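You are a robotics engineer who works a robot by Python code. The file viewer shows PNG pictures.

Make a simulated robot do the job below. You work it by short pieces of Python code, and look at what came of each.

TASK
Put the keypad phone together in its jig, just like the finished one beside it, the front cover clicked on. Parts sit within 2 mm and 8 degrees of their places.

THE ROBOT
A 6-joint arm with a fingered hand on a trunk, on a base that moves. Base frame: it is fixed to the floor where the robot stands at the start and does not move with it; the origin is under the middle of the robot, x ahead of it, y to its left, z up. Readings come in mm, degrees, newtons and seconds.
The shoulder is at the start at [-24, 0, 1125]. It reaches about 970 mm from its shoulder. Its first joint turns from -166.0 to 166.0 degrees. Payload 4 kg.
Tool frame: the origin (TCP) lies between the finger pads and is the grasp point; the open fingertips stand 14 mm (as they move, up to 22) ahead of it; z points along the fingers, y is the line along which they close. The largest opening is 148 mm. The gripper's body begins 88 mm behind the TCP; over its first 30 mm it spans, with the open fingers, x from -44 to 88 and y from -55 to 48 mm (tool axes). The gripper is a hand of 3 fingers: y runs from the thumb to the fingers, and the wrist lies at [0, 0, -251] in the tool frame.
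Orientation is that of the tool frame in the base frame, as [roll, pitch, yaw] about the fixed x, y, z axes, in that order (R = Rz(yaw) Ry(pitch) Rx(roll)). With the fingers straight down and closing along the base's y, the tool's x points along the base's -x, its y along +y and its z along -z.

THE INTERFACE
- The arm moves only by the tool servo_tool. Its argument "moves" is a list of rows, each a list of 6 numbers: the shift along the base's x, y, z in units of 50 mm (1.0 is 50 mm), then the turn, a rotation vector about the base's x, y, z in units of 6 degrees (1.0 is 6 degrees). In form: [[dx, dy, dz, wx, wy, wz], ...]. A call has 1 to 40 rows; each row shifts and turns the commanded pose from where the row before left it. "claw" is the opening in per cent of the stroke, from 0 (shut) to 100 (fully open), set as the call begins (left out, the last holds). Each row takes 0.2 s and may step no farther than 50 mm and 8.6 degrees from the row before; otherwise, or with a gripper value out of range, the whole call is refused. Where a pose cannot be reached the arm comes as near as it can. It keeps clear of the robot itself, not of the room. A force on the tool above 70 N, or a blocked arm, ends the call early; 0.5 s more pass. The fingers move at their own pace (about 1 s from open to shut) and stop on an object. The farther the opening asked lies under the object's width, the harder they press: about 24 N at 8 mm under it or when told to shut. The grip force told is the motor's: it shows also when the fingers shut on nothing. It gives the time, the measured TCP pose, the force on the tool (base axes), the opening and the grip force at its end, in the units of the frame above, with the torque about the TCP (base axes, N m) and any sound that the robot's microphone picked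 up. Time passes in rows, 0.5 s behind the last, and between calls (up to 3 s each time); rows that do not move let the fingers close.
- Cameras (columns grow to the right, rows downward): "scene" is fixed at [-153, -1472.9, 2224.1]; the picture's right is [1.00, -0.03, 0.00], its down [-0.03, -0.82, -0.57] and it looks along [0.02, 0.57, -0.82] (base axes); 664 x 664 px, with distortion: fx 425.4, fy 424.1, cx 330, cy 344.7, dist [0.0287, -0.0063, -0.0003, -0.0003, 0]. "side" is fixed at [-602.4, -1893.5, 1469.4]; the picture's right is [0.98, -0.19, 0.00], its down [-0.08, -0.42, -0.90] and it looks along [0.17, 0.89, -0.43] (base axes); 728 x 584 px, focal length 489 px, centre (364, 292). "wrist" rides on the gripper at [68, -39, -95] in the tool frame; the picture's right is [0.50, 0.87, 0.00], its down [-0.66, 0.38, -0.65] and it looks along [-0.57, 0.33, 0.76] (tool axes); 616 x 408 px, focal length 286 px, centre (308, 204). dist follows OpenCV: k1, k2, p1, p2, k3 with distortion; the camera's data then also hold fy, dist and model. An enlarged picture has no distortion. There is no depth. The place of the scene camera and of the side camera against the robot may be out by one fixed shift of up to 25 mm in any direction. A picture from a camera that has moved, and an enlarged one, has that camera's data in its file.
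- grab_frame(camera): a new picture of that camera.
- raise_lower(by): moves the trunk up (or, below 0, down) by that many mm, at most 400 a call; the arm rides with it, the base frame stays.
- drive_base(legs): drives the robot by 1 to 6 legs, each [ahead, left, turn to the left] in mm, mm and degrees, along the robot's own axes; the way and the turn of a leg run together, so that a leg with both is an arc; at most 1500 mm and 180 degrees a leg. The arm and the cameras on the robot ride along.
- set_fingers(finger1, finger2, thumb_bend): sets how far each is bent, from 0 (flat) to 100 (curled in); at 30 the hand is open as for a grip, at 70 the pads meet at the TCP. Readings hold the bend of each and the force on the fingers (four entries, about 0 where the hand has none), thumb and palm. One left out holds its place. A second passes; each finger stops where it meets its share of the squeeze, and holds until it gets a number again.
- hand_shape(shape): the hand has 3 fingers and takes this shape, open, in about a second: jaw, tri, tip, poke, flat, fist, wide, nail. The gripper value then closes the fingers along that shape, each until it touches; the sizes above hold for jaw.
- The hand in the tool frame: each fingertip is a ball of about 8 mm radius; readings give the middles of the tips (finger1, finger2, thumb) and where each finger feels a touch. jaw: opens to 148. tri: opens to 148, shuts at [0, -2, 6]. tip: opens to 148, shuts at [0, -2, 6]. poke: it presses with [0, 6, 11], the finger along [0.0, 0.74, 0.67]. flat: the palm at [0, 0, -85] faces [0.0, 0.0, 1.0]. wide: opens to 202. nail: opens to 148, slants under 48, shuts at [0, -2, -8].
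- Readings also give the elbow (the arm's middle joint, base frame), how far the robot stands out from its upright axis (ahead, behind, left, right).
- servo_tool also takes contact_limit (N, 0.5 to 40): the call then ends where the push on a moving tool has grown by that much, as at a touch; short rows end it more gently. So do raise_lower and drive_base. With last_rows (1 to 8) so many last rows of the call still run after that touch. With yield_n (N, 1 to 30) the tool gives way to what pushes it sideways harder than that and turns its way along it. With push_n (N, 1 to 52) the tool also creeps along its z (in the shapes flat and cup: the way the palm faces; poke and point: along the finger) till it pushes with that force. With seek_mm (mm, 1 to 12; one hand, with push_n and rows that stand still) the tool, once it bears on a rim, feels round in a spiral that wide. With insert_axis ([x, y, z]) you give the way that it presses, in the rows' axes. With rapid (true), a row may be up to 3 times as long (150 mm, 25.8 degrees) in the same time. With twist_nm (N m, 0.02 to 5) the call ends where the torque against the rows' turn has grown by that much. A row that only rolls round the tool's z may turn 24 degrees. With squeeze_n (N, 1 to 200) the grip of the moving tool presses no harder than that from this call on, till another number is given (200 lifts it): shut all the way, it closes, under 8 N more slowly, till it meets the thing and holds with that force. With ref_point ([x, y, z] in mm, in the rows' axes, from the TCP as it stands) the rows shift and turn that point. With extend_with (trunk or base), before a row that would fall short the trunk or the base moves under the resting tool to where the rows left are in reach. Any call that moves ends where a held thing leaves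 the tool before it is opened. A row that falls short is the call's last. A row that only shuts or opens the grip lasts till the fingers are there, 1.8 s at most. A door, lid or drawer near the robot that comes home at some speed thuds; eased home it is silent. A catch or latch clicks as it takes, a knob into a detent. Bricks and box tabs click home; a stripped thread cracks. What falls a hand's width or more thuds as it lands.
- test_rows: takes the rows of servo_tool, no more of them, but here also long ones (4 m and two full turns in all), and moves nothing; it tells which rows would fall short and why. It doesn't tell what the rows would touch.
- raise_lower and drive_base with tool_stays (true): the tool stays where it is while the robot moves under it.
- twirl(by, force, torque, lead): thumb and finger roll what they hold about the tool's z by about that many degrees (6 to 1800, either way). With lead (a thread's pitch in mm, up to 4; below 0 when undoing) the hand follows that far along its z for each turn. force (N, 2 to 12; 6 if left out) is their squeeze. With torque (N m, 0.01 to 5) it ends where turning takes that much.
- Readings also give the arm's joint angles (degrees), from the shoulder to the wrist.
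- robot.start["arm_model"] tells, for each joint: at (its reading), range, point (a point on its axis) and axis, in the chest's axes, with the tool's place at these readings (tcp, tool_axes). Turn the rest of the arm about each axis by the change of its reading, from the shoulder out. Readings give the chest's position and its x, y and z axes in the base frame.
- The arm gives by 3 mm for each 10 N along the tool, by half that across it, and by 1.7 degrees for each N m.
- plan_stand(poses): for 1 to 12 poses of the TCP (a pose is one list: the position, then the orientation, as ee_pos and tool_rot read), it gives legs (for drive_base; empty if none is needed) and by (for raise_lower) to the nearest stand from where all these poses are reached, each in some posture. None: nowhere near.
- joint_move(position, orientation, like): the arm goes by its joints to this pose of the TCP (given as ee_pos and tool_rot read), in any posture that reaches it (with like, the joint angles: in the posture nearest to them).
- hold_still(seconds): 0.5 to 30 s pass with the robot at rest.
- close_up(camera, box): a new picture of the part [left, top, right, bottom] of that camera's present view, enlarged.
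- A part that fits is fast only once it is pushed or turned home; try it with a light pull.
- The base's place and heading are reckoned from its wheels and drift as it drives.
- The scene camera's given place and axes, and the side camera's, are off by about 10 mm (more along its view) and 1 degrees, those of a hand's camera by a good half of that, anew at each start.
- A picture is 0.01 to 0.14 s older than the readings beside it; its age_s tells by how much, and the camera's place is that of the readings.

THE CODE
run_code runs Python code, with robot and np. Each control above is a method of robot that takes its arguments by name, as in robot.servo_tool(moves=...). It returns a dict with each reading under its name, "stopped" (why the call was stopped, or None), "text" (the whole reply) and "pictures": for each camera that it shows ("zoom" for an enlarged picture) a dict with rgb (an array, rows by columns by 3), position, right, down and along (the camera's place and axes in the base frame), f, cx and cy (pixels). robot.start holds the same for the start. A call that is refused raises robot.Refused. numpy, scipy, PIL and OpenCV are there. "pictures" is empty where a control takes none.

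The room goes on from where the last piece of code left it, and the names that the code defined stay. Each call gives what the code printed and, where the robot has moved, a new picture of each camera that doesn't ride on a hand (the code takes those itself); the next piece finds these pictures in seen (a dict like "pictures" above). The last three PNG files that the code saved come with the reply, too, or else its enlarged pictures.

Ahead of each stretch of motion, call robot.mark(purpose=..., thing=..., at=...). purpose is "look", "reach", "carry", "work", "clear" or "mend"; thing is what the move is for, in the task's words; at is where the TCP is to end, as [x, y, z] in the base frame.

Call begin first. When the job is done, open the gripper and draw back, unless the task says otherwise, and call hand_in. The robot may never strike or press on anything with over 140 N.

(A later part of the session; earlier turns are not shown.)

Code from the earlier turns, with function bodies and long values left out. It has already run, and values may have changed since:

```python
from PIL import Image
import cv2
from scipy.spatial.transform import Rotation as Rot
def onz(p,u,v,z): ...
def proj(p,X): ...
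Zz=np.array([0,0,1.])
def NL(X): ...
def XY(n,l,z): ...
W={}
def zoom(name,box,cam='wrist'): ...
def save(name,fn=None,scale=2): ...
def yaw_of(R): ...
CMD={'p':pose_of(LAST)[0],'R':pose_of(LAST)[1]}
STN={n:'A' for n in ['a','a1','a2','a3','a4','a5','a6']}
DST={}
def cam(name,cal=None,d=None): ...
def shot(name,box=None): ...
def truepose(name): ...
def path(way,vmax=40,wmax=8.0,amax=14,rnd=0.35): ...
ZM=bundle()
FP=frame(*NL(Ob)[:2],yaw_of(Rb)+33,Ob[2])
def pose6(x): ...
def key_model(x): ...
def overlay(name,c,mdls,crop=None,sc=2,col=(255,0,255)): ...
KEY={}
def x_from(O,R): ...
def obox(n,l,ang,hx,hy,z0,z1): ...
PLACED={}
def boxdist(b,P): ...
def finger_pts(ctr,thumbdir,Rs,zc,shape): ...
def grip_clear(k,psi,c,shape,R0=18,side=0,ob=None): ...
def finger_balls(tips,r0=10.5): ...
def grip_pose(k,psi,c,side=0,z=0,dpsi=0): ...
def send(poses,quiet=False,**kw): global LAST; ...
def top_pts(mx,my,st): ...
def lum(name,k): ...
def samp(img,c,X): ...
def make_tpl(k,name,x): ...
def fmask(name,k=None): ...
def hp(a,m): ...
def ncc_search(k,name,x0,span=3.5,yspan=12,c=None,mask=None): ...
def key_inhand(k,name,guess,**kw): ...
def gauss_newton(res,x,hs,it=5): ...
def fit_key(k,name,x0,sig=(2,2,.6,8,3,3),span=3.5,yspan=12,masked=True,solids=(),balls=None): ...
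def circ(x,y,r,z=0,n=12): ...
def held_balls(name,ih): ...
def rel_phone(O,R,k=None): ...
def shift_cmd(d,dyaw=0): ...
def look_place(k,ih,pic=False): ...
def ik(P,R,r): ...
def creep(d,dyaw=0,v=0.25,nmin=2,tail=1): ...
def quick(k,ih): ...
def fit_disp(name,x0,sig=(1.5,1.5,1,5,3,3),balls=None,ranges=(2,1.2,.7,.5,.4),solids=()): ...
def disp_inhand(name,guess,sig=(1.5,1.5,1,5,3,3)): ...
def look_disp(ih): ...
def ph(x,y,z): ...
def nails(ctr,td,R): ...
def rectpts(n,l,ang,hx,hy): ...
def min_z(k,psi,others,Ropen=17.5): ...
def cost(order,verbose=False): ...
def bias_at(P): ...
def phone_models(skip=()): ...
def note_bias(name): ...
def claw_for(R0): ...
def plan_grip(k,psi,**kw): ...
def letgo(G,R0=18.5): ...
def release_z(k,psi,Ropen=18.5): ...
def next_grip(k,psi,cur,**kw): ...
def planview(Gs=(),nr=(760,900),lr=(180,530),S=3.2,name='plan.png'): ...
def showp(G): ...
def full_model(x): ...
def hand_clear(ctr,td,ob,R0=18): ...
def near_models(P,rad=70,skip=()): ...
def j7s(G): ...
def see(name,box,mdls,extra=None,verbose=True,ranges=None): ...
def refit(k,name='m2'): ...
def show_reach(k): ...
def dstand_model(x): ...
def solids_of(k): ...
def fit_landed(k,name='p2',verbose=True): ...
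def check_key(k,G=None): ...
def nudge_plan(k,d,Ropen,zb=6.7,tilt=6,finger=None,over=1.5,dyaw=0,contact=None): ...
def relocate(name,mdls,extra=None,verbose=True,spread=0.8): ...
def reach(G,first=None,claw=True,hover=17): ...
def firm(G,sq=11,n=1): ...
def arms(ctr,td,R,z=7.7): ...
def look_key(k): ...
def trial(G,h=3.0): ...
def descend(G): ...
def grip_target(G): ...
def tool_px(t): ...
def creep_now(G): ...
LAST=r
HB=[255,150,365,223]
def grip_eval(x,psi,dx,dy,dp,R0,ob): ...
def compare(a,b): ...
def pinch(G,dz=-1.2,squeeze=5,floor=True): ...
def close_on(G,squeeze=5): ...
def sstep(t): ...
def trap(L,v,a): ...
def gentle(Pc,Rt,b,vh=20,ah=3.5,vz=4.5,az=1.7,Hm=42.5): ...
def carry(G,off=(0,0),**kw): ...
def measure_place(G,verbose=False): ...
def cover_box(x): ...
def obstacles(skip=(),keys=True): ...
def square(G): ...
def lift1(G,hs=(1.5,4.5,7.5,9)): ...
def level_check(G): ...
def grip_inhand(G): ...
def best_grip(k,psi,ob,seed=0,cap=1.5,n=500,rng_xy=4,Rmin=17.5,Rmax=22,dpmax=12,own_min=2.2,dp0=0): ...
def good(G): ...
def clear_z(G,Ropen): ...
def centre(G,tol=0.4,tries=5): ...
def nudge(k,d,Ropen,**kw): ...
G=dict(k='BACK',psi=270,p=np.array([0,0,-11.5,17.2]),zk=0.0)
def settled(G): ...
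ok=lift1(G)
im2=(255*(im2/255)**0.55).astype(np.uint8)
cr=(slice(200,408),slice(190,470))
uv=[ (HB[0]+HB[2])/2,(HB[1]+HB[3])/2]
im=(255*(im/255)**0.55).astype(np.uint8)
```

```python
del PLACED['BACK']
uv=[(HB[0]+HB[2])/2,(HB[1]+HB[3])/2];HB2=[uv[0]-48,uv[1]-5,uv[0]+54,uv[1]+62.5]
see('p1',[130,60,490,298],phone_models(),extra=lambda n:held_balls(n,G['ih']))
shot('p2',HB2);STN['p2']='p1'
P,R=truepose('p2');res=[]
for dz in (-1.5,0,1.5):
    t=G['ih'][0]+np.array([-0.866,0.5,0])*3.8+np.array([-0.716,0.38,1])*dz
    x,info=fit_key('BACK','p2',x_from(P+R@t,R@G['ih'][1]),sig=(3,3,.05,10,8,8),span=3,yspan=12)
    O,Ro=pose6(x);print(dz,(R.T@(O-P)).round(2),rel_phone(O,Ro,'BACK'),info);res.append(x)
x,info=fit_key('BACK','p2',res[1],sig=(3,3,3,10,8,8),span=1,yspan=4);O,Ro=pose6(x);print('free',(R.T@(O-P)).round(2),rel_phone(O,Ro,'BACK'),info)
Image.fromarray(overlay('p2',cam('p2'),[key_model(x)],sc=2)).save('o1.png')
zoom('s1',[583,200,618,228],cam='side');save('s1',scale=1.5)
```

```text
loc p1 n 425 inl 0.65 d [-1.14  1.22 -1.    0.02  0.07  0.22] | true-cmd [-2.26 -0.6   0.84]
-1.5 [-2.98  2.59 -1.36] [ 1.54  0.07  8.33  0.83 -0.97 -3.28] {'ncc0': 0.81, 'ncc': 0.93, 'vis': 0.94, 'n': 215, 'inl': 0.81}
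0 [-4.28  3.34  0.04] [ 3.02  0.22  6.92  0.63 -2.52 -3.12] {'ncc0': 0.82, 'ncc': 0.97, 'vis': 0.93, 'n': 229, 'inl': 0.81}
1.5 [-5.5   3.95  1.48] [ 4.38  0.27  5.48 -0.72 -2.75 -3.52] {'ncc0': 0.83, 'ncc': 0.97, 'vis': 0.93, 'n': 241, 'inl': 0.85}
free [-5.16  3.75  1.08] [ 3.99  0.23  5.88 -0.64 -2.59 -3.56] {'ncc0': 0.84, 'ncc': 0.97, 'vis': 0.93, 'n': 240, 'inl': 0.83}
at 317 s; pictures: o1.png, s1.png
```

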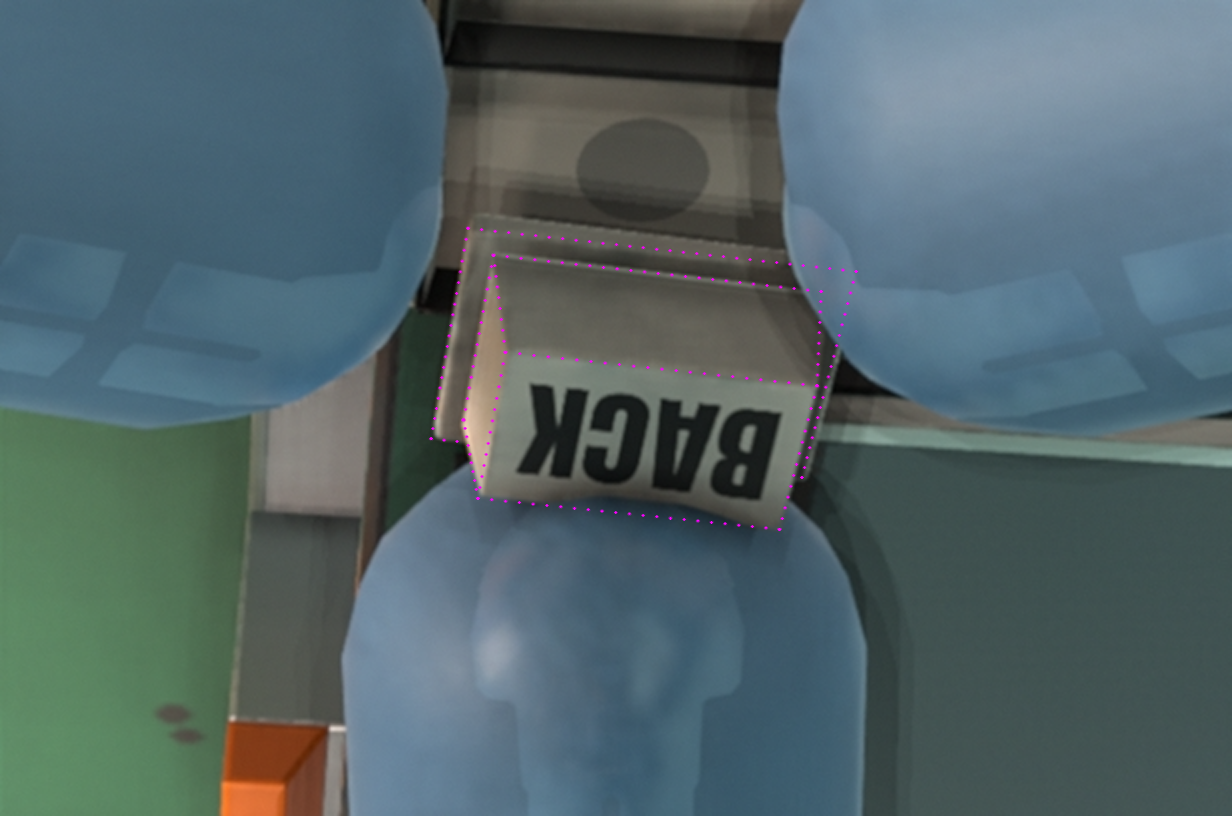

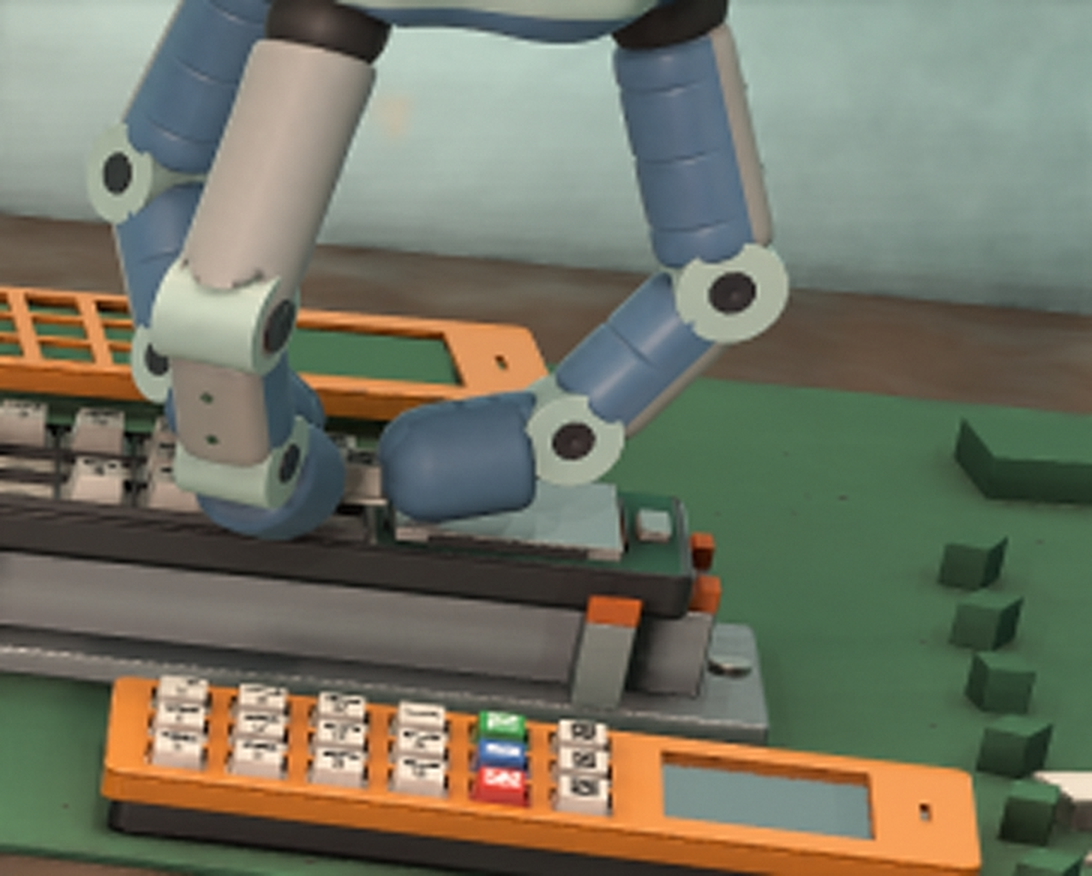

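```python
O,Ro=pose6(x);P,R=truepose('p2');IH=(R.T@(O-P),R.T@Ro);print(IH[0],yaw_of(R))
ob=obstacles(skip=('BACK',));print({k:(np.round(v[0],0).tolist(),np.round(v[2],0).tolist(),round(v[4],0)) for k,v in ob.items() if k[:2]!='st'})
best=[]
for n in np.arange(700,790,3.):
    for l in np.arange(350,470,3.):
        for ky in (0,-15,15):
            u=lambda a:np.array([np.cos(np.radians(a)),np.sin(np.radians(a))]);kc=np.array([n,l])
            c1=hand_clear(kc-6.3*u(ky),ky-120,ob,R0=21);c2=hand_clear(kc-2.6*u(ky+180),ky+180,ob,R0=20)
            if min(c1,c2)>5: best.append((np.hypot(n-672,l-297)+abs(ky)*.3,n,l,ky,round(c1,1),round(c2,1)))
best.sort();print(best[:8])
```

```text
[-5.16  3.75  1.08] 122.34427369763549
{'9': ([801.0, 240.0], [4.0, 6.0], np.float64(6.0)), '5': ([819.0, 261.0], [5.0, 8.0], 6.0), 'TORCH': ([795.0, 261.0], [5.0, 8.0], 6.0), '8': ([841.0, 325.0], [4.0, 6.0], np.float64(6.0)), 'END': ([861, 357], [5.0, 8.0], 14), 'dstand': ([804.0, 484.0], [11, 14], 8), 'bstand': ([652.0, 409.0], [58, 21], 8), 'jigbase': ([666.0, 314.0], [82.0, 32.0], 4.0), 'jig': ([666.0, 314.0], [71, 31], 29), 'fin': ([708.0, 216.0], [66.0, 28.0], 12), 'cover': ([652.0, 496.0], [66.0, 28.0], 10)}
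[]
at 317 s; pictures: none, as the robot has not moved
```

```python
best=[]
for n in np.arange(700,790,2.):
    for l in np.arange(350,470,2.):
        for ky in (0,-15,15):
            kc=np.array([n,l])
            c1=hand_clear(kc-6.3*u(ky),ky-120,ob,R0=20);c2=hand_clear(kc-2.6*u(ky+180),ky+180,ob,R0=19)
            if min(c1,c2)>2.5: best.append((round(np.hypot(n-672,l-297)+abs(ky)*.3),n,l,ky,round(c1,1),round(c2,1)))
best.sort();print(best[:10]);print(max(best,key=lambda b:min(b[4:])))
zoom('s1',[495,225,565,290],cam='scene');save('s1',scale=1.5)
```

```text
[(165, np.float64(756.0), np.float64(434.0), -15, np.float64(3.4), np.float64(3.3)), (182, np.float64(756.0), np.float64(458.0), 0, np.float64(2.6), np.float64(3.2)), (182, np.float64(766.0), np.float64(448.0), 15, np.float64(3.2), np.float64(2.7)), (183, np.float64(756.0), np.float64(460.0), 0, np.float64(2.7), np.float64(2.5)), (183, np.float64(768.0), np.float64(448.0), 15, np.float64(5.1), np.float64(3.8)), (183, np.float64(770.0), np.float64(446.0), 15, np.float64(7.9), np.float64(3.0)), (184, np.float64(758.0), np.float64(460.0), 0, np.float64(2.7), np.float64(2.7)), (184, np.float64(766.0), np.float64(450.0), 15, np.float64(3.3), np.float64(4.1)), (185, np.float64(768.0), np.float64(450.0), 15, np.float64(4.0), np.float64(4.3)), (185, np.float64(770.0), np.float64(448.0), 15, np.float64(6.1), np.float64(2.8))]
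(185, np.float64(768.0), np.float64(450.0), 15, np.float64(4.0), np.float64(4.3))
at 317 s; pictures: s1.png
```

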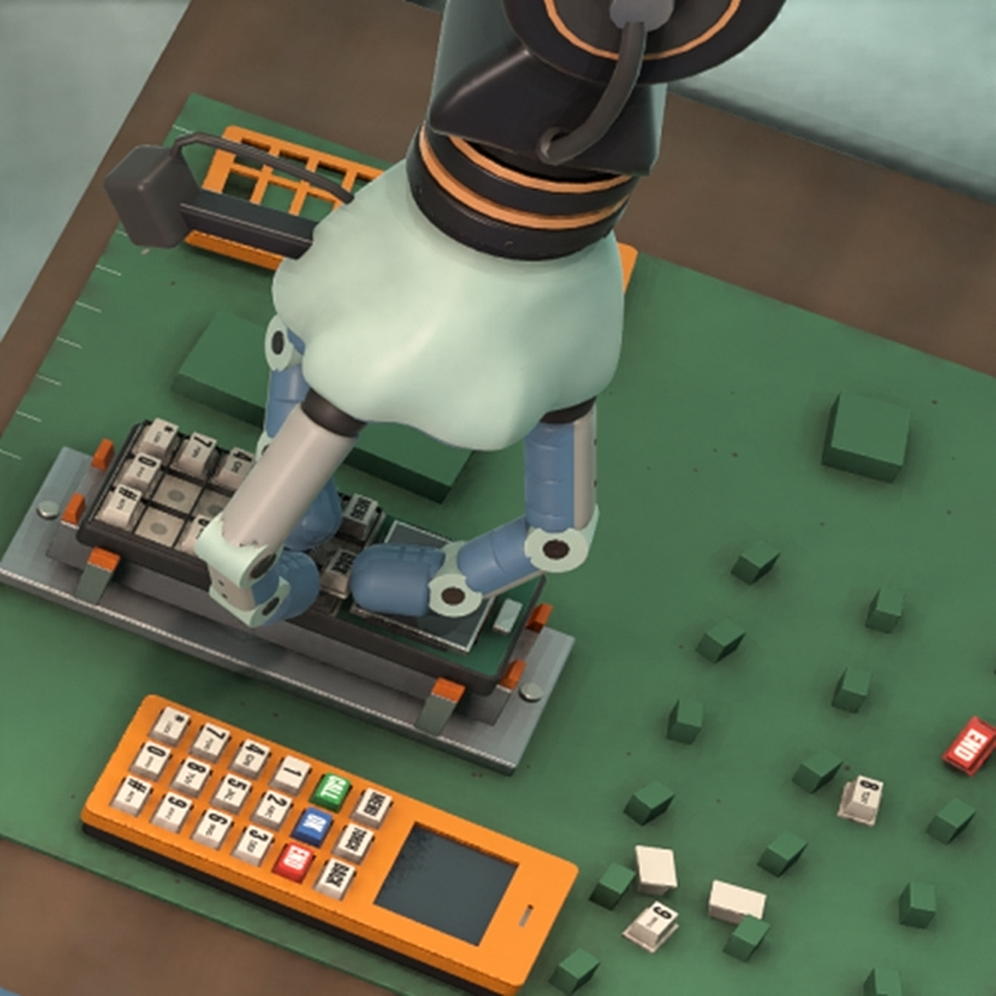

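```python
Ok=XY(682,407.5,ZM+8);Rk=FP[1]@Rot.from_rotvec([0,0.5,0],degrees=True).as_matrix()
Rt=Rk@IH[1].T;Pt=Ok-Rt@IH[0];print(NL(Pt)-[0,0,ZM],yaw_of(Rt),np.degrees(np.arccos(-Rt[2,2])))
robot.mark(purpose='mend',thing='key BACK, stuck on a nail, to the body stand',at=Pt.tolist())
b=bias_at(Pt);Pc=Pt-b;p0=CMD['p'].copy();H=ZM+43
poses=path([(np.r_[p0[:2],H],CMD['R']),(np.r_[Pc[:2],H-1],Rt),(Pc+Zz*4,Rt)],vmax=25,amax=7,rnd=0.45)
print(len(poses));r=send(poses)
shot('p2',HB2);DST['p2']=np.zeros(6)
ih,x,info=key_inhand('BACK','p2',IH,sig=(3,3,.05,10,8,8),span=3,yspan=12)
Image.fromarray(overlay('p2',cam('p2'),[key_model(x)],sc=1.5)).save('o1.png')
shot('w1');save('w1',scale=1.5)
```

```text
[675.91 405.84   9.43] 125.88063283258661 3.4940067572090654
9
t 318.9 stop None NL [676.24 405.89  13.77] F [-0.6, 0.7, 0.5] gap 17.0 gf 0.1 ff [0.0, 5.2, 0.0] tips [[14.3, 6.9, -9.3], [-14.8, 7.1, -8.4], [-0.2, -16.9, -7.5]] touch [None, [-8.5, 7.6, -2.3], None]
in hand BACK [-5.18  3.81  1.09] rot [-0.29 -0.14  0.68] {'ncc0': 0.85, 'ncc': 0.98, 'vis': 0.94, 'n': 244, 'inl': 1.0}
at 319 s; pictures: scene, side, o1.png, w1.png
```

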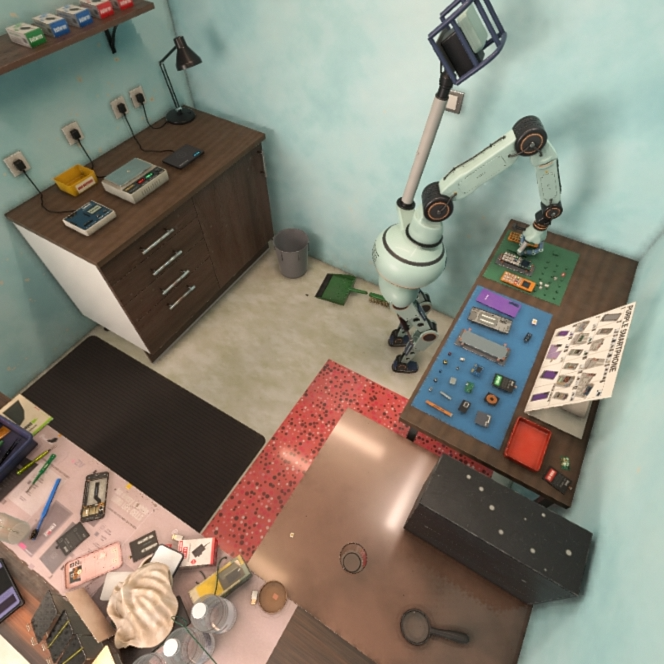

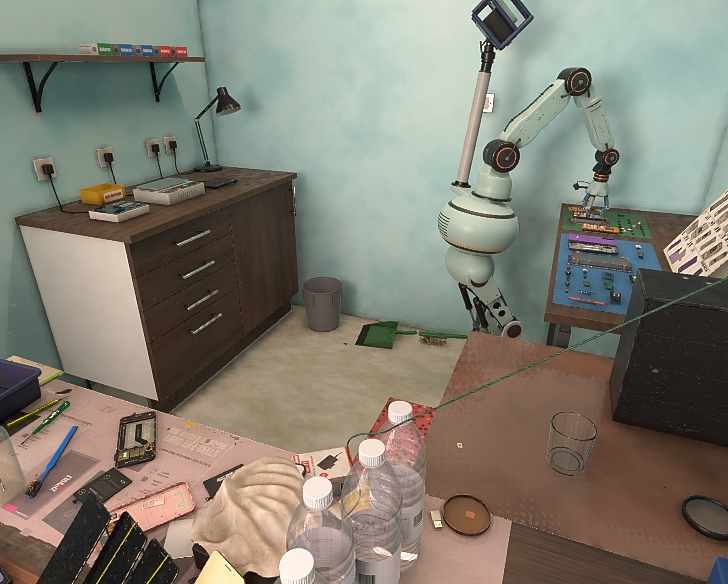

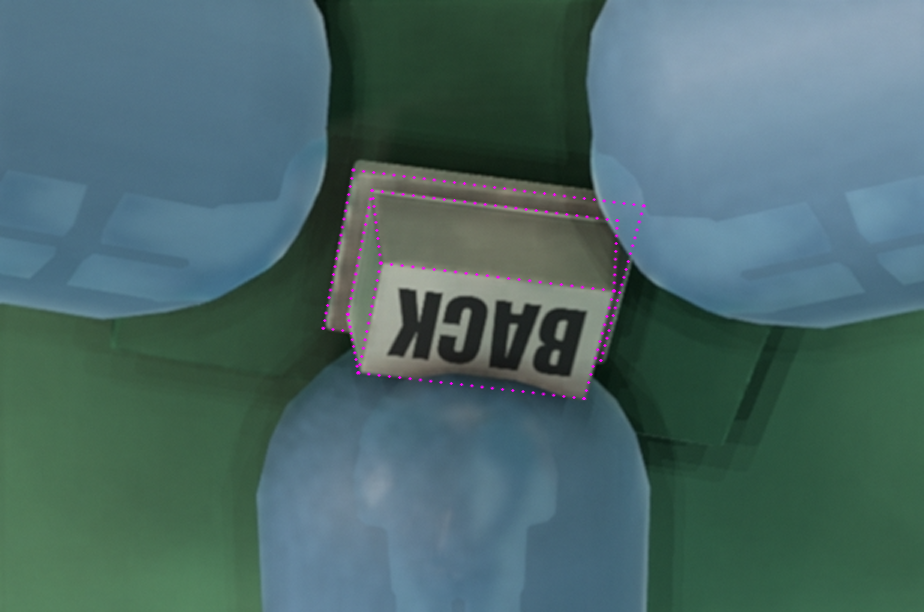

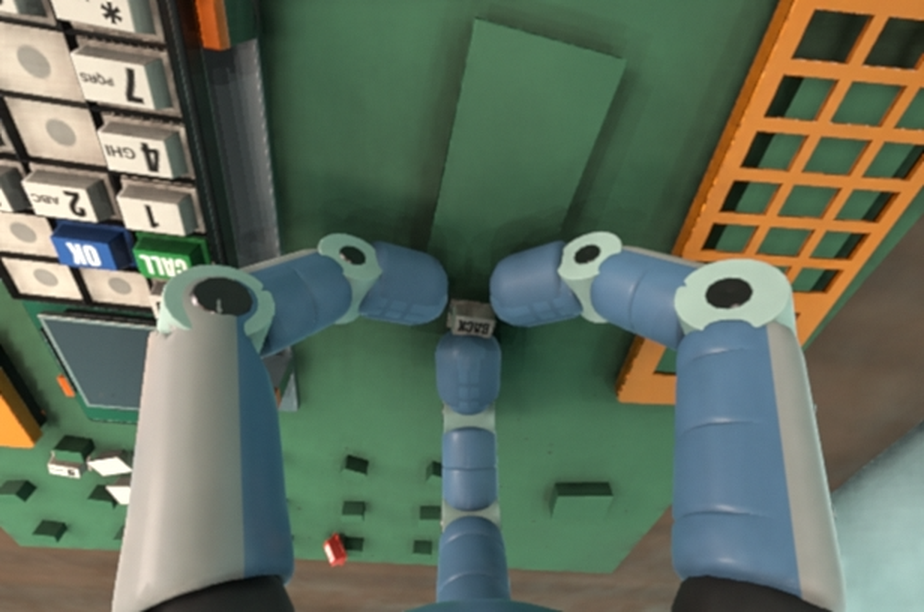

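```python
DST['w1']=np.zeros(6)
for nm,s,pts in (('p2',1.5,[(110,347),(722,447)]),('w1',1.5,[(477,18),(625,60)])):
    for q in pts: print(nm,NL(onz(cam(nm),np.array(q)/s,ZM+8))-[0,0,ZM])
print(NL(truepose('p2')[0])-[0,0,ZM],x)
```

```text
Traceback (most recent call last):
  File "code214", line 3, in <module>
    for q in pts: print(nm,NL(onz(cam(nm),np.array(q)/s,ZM+8))-[0,0,ZM])
                              ~~~^^^^^^^^^^^^^^^^^^^^^^^^^^^^
TypeError: onz() missing 1 required positional argument: 'z'
at 319 s; pictures: none, as the robot has not moved
```

```python
for nm,s,pts in (('p2',1.5,[(110,347),(722,447)]),('w1',1.5,[(477,18),(625,60)])):
    for q in pts: print(nm,NL(onz(cam(nm),q[0]/s,q[1]/s,ZM+8))-[0,0,ZM])
print(NL(truepose('p2')[0])-[0,0,ZM],x)
```

```text
p2 [696.26 389.61   8.  ]
p2 [699.05 425.63   8.  ]
w1 [605.92 396.32   8.  ]
w1 [608.63 431.36   8.  ]
[676.73 406.52  14.72] [682.84 408.26 864.6   -0.67   0.11   0.36]
at 319 s; pictures: none, as the robot has not moved
```

```python
dN=XY(1,0,0)-XY(0,0,0);dL=XY(0,1,0)-XY(0,0,0)
p0=CMD['p'].copy();Rt=CMD['R'].copy()
robot.mark(purpose='mend',thing='key BACK, pressed off the nail on the body stand',at=(p0-dN*4-Zz*6).tolist())
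r=send([(p0-dN*2.5-Zz*1.8,Rt),(p0-dN*4-Zz*3.4,Rt),(p0-dN*4-Zz*4.6,Rt),(p0-dN*4-Zz*5.5,Rt),(p0-dN*4-Zz*6.2,Rt)])
shot('p2',HB2);DST['p2']=np.zeros(6)
ih,x,info=key_inhand('BACK','p2',IH,sig=(3,3,.05,10,8,8),span=3,yspan=12)
Image.fromarray(overlay('p2',cam('p2'),[key_model(x)],sc=1.5)).save('o1.png')
```

```text
t 320.1 stop None NL [671.25 406.22   8.17] F [0.6, -0.9, 2.1] gap 17.1 gf 0.1 ff [0.0, 5.9, 0.9] tips [[14.3, 6.9, -9.3], [-14.8, 7.1, -8.4], [-0.2, -16.9, -7.5]] touch [None, [-8.5, 5.2, -2.0], [-5.2, -12.2, 0.3]]
in hand BACK [-5.18  3.89  1.03] rot [-0.01  0.56  0.12] {'ncc0': 0.83, 'ncc': 0.98, 'vis': 0.94, 'n': 246, 'inl': 0.92}
at 320 s; pictures: scene, side, o1.png
```

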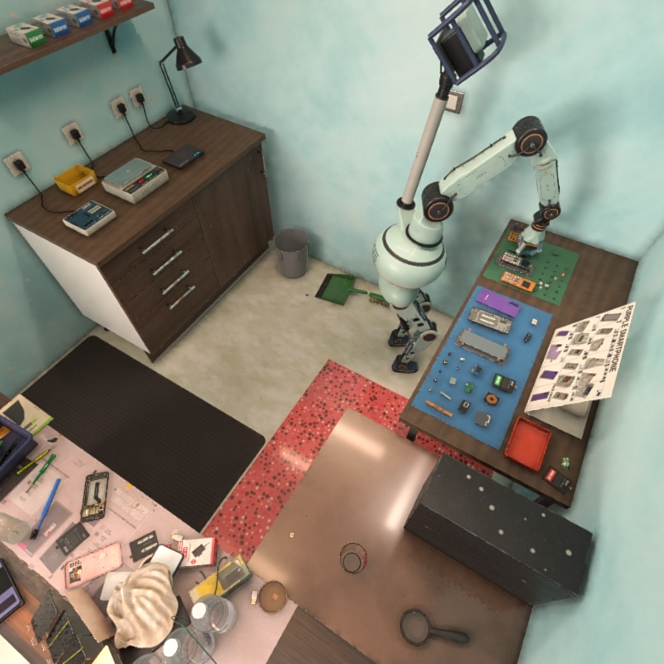

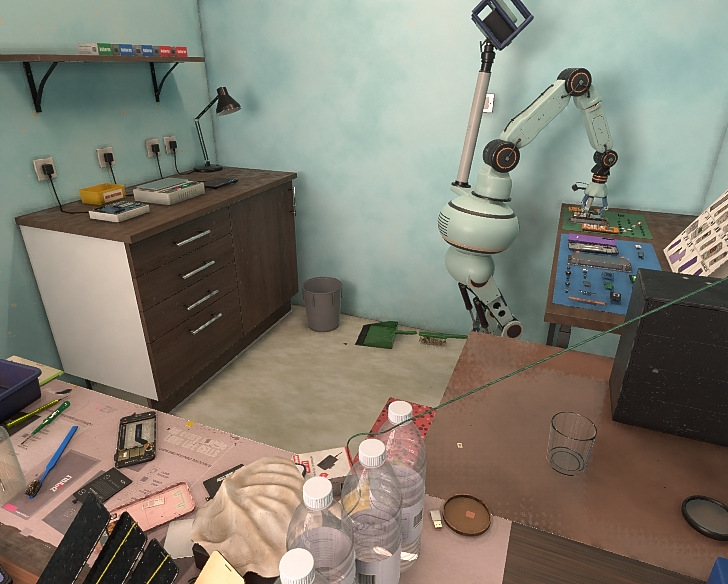

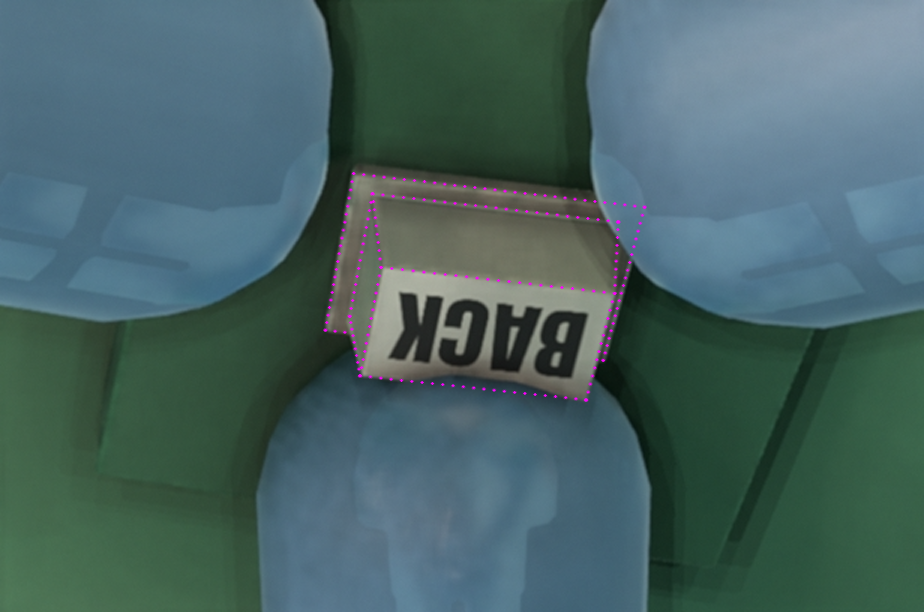

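```python
P,R=truepose('p2');kc=CMD['p']+CMD['R']@IH[0];p0=CMD['p'].copy();R0_=CMD['R'].copy()
def about(ang,ax,shift):
    Q=Rot.from_rotvec(ax/np.linalg.norm(ax)*ang,degrees=True).as_matrix();return kc+Q@(p0-kc)+shift,Q@R0_
ax=dL*1.0-dN*0.45   # raises the thumb side most
Pa,Ra=about(5,ax,0*Zz);print('thumb rise',((Pa+Ra@[0,-13,0])-(p0+R0_@[0,-13,0]))[2],'f1 rise',((Pa+Ra@[11,6,0])-(p0+R0_@[11,6,0]))[2])
r=send([about(3,ax,-Zz*0.6),about(5,ax,-Zz*1.5),about(5,ax,-Zz*1.6)])
r=send([about(5,ax,-Zz*1.6+dN*s) for s in (1.2,2.6,4,5)])
shot('p2',HB2);DST['p2']=np.zeros(6);save('p2',scale=1.5)
```

```text
thumb rise 1.3427637012689502 f1 rise 0.8362783388455455
t 320.8 stop None NL [672.03 406.49   8.57] F [0.7, -0.6, 3.2] gap 17.0 gf 0.1 ff [0.0, 7.6, 0.0] tips [[14.3, 6.9, -9.3], [-12.9, 5.9, -10.0], [-0.2, -16.9, -7.5]] touch [None, [-9.4, 7.0, -2.6], None]
t 322.0 stop None NL [675.68 405.64   8.17] F [-2.7, 2.5, 6.0] gap 16.4 gf 0.0 ff [0.0, 9.1, 0.5] tips [[14.3, 6.9, -9.3], [-12.1, 6.1, -8.9], [-0.2, -16.9, -7.5]] touch [None, [-10.2, 8.1, -2.6], [-4.4, -11.8, 0.0]]
at 322 s; pictures: scene, side, p2.png
```

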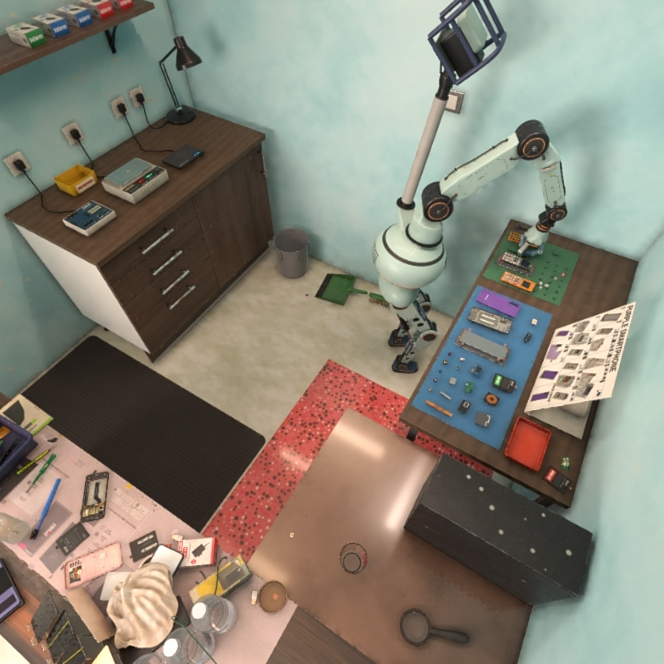

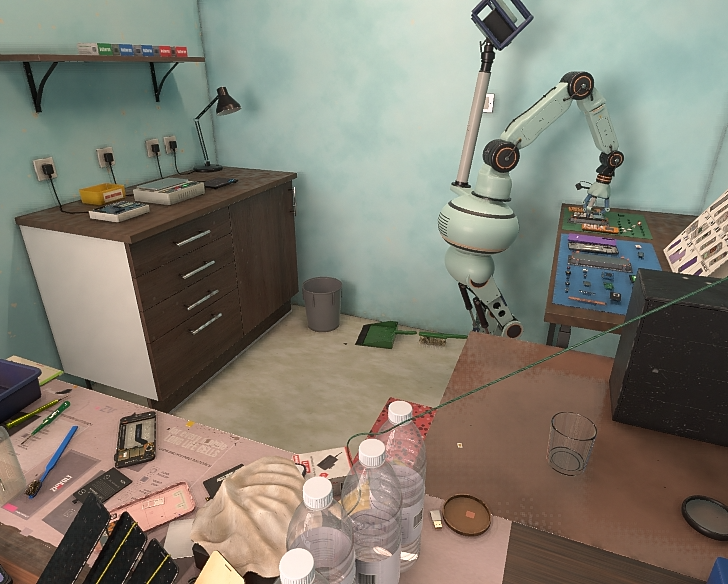

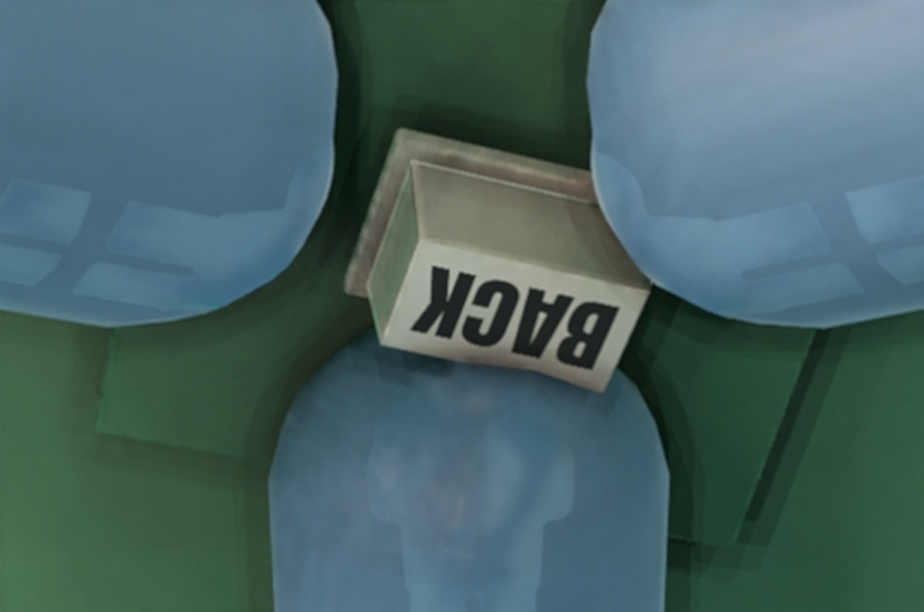

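```python
r=send([about(5,ax,-Zz*1.6+dN*s) for s in (6.3,7.5)]+[about(5,ax,-Zz*1.6+dN*7.5)])
shot('p2',HB2);DST['p2']=np.zeros(6);save('p2',scale=1.5)
```

```text
t 322.7 stop None NL [679.36 406.96   7.77] F [-2.3, 2.0, 6.4] gap 16.4 gf 0.0 ff [0.0, 8.8, 0.0] tips [[14.3, 6.9, -9.3], [-13.0, 7.0, -9.1], [-0.2, -16.9, -7.5]] touch [None, [-11.0, 7.2, -1.7], None]
at 323 s; pictures: scene, side, p2.png
```

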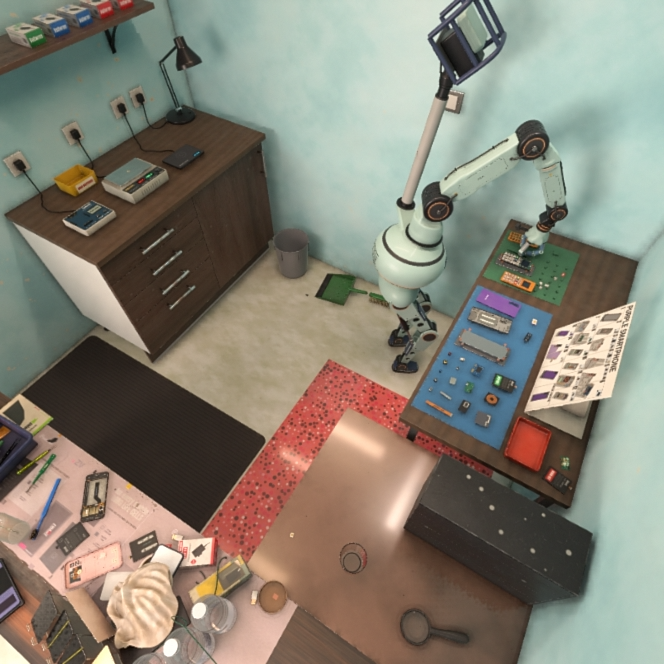

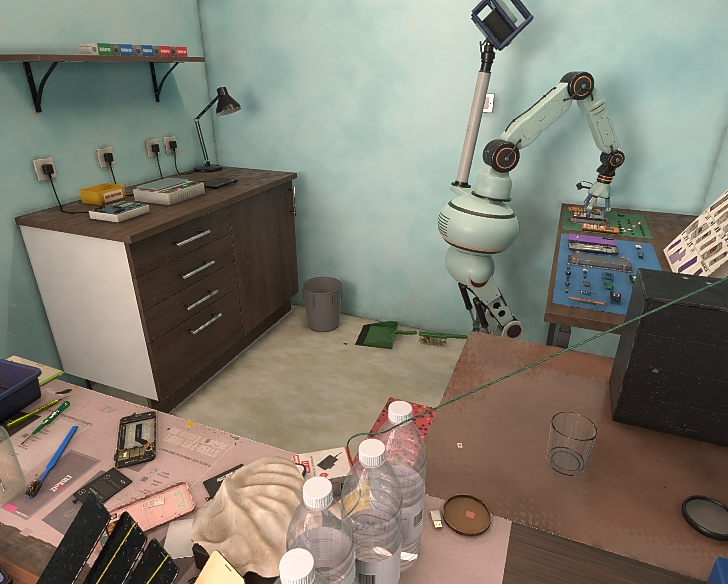

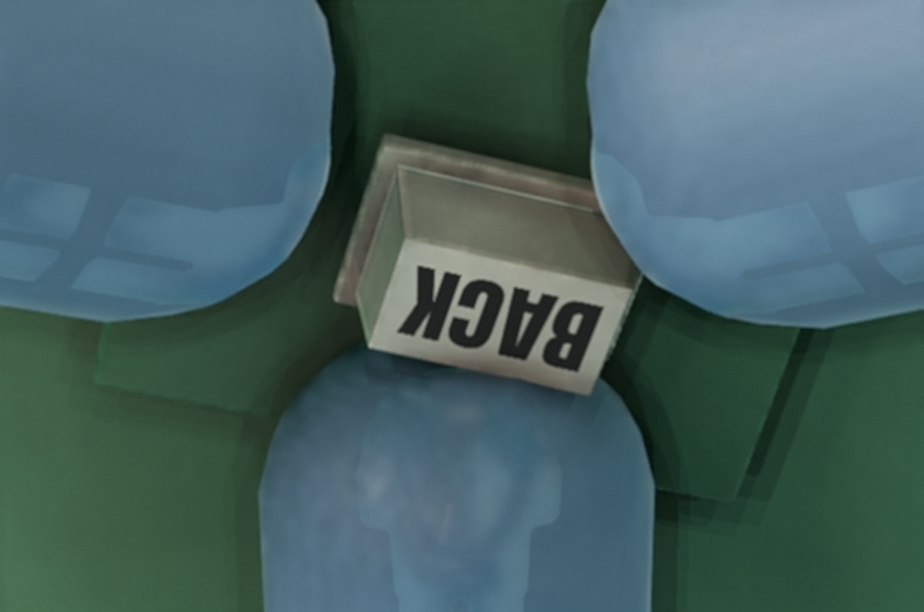

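```python
r=send([about(5,ax,Zz*h+dN*s) for h,s in ((-0.8,8.2),(0.3,8.6),(1.8,8.6),(3,8.6))])
shot('p2',HB2);DST['p2']=np.zeros(6);save('p2',scale=1.5)
```

```text
t 324.4 stop None NL [681.29 406.55  11.97] F [-1.4, 0.4, 3.6] gap 16.6 gf 0.1 ff [0.0, 4.0, 0.0] tips [[14.3, 6.9, -9.3], [-17.1, 8.3, -5.9], [-0.2, -16.9, -7.5]] touch [None, [-13.9, 12.5, 3.0], None]
at 324 s; pictures: scene, side, p2.png
```

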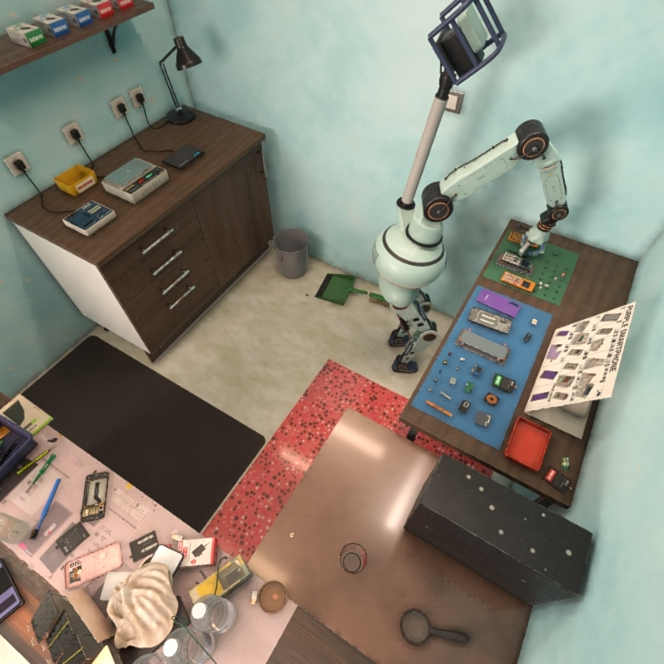

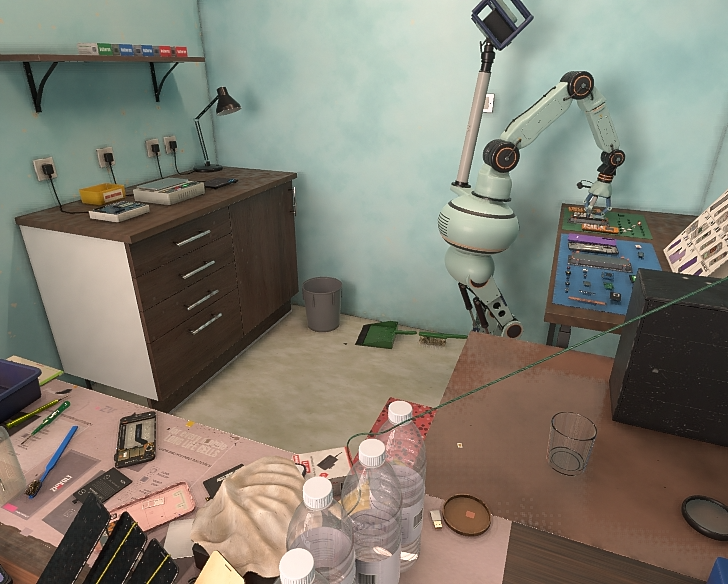

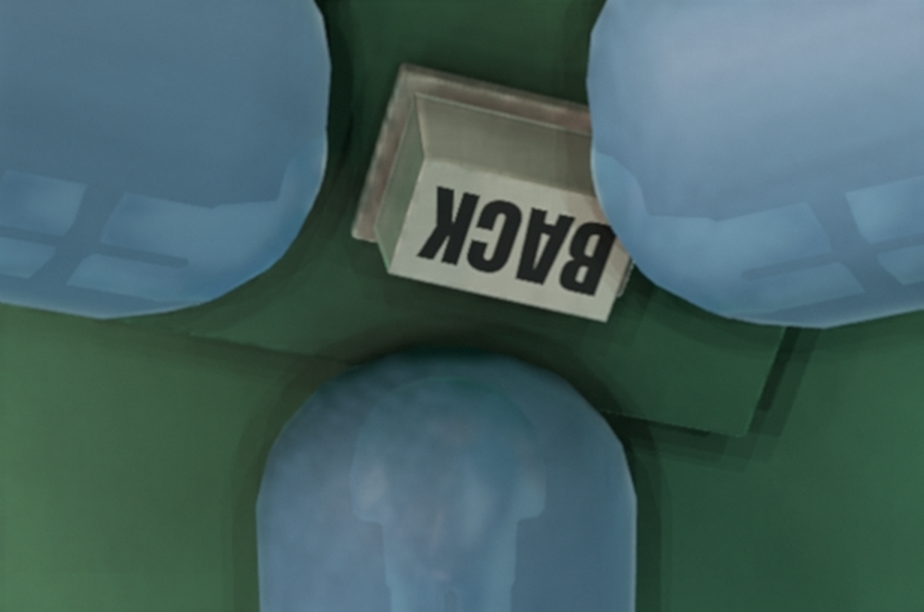

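```python
P,R=truepose('p2')
x0=np.r_[NL(P+R@np.array([-1.5,2.5,3.5]))[:2],ZM+8,-8,0,0]
x,info=fit_key('BACK','p2',x0,sig=(4,4,.02,15,.02,.02),span=5,yspan=24);print(x,info)
KEY['BACK']=x
G=dict(k='BACK',psi=180,p=np.array([-1.5,0,0,18.5]),zk=0.0)
Pg,Rg=grip_target(G);print(NL(Pg)-[0,0,ZM],yaw_of(Rg))
robot.mark(purpose='reach',thing='key BACK',at=Pg.tolist())
b=P-CMD['p'];b[2]=0.3;print(b)
p0=CMD['p'].copy()
poses=path([(p0+Zz*9,CMD['R']),(Pg-b+Zz*13,Rg)],vmax=30,amax=12,rnd=0.45)
r=send(poses,claw=claw_for(18.5))
shot('m1',[160,45,460,244]);DST['m1']=np.zeros(6)
c=cam('m1');uv=proj(dict(c,f=286.2,cx=308,cy=204),XY(*KEY['BACK'][:3])+Zz*3)[0]
shot('m2',[uv[0]-52,uv[1]-34.5,uv[0]+52,uv[1]+34.5]);STN['m2']='m1'
x,info=fit_key('BACK','m2',KEY['BACK'],sig=(4,4,.02,15,.02,.02),span=5,yspan=24);print(x,info);KEY['BACK']=x
Image.fromarray(np.hstack([overlay('m1',cam('m1'),[key_model(x)],sc=1.3),overlay('m2',cam('m2'),[key_model(x)],sc=1.3)])).save('o1.png')
```

```text
[683.37 408.3  859.31  -6.03   0.     0.  ] {'ncc0': 0.81, 'ncc': 0.97, 'vis': 0.94, 'n': 230, 'inl': 0.91}
[684.46 408.18   7.98] 50.97193120258495
[-1.45 -1.    0.3 ]
t 327.2 stop None NL [681.74 408.98  20.97] F [0.7, 0.5, -0.5] gap 21.6 gf 0.0 ff [0.0, 0.0, 0.0] tips [[15.4, 9.0, -9.0], [-16.2, 9.2, -7.3], [-0.7, -18.3, -7.7]] touch None
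[684.15 408.24 859.3   -5.94   0.01   0.  ] {'ncc0': 0.81, 'ncc': 0.97, 'vis': 1.0, 'n': 294, 'inl': 0.87}
at 327 s; pictures: scene, side, o1.png
```

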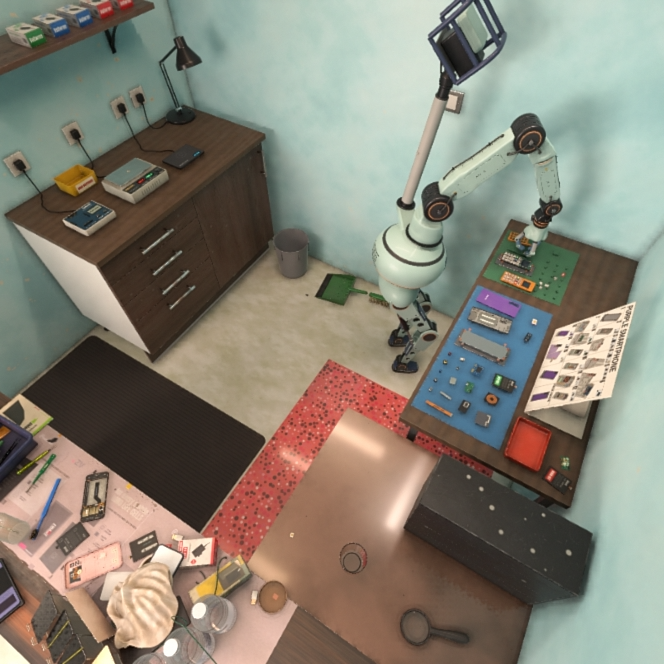

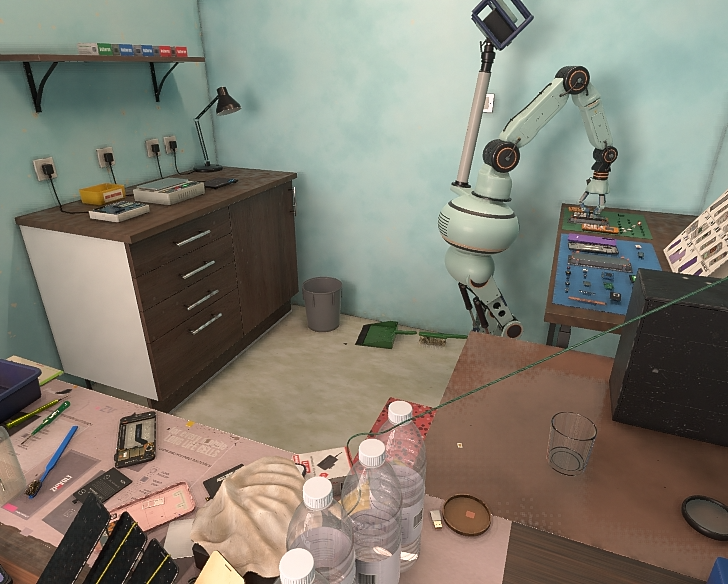

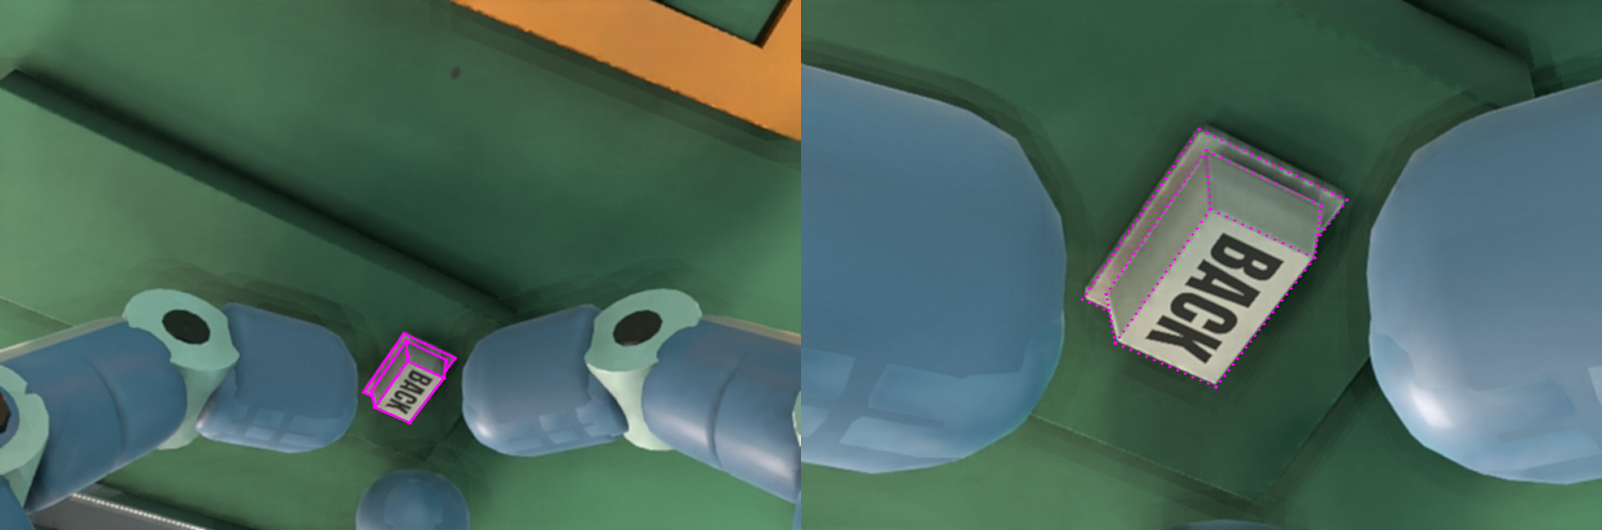

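```python
Pg,Rg=grip_target(G);Pt,Rt=truepose('m1');b=Pt-CMD['p'];print(b)
b[2]=0.3;Pc=Pg-b-Zz*0.9
r=send([(Pc+Zz*h,Rg) for h in (9,4.5,1.8,0.4,0)])
tch=r.get('touch') or [None]*3;on=sum(t is not None and t[2]>-3 for t in tch[:3]);ff=sum(r['finger forces'][i] for i in (0,1,4))
if on<2 and ff<2.0: r=send([(Pc-Zz*1.0,Rg)])
x=close_on(G);print(good(G))
```

```text
[-1.6  -1.12 -0.66]
t 328.5 stop None NL [683.62 408.65   7.37] F [-0.8, -0.7, 2.7] gap 21.6 gf 0.1 ff [0.0, 1.0, 1.4] tips [[15.4, 9.0, -9.0], [-16.2, 9.2, -7.3], [-0.3, -17.8, -7.9]] touch [None, [-14.6, 9.6, 0.3], [0.6, -17.9, 0.0]]
t 329.5 stop None NL [684.12 408.62   7.27] F [-0.61, 0.03, 2.76] gap 9.9 gf 5.0 ff [5.0, 5.8, 3.6] tips [[12.7, 7.3, -8.2], [-11.0, 6.0, -8.0], [0.8, -12.2, -8.3]] touch [[8.9, 3.7, -1.6], [-7.8, 3.8, -0.5], [-0.1, -7.1, -2.9]]
in hand BACK [ 0.78 -1.98 -0.5 ] rot [ 1.69  1.02 -0.22] {'ncc0': 0.78, 'ncc': 0.96, 'vis': 0.78, 'n': 116, 'inl': 0.94}
grip good: True turn -0.2
True
at 330 s; pictures: scene, side, o2.png
```

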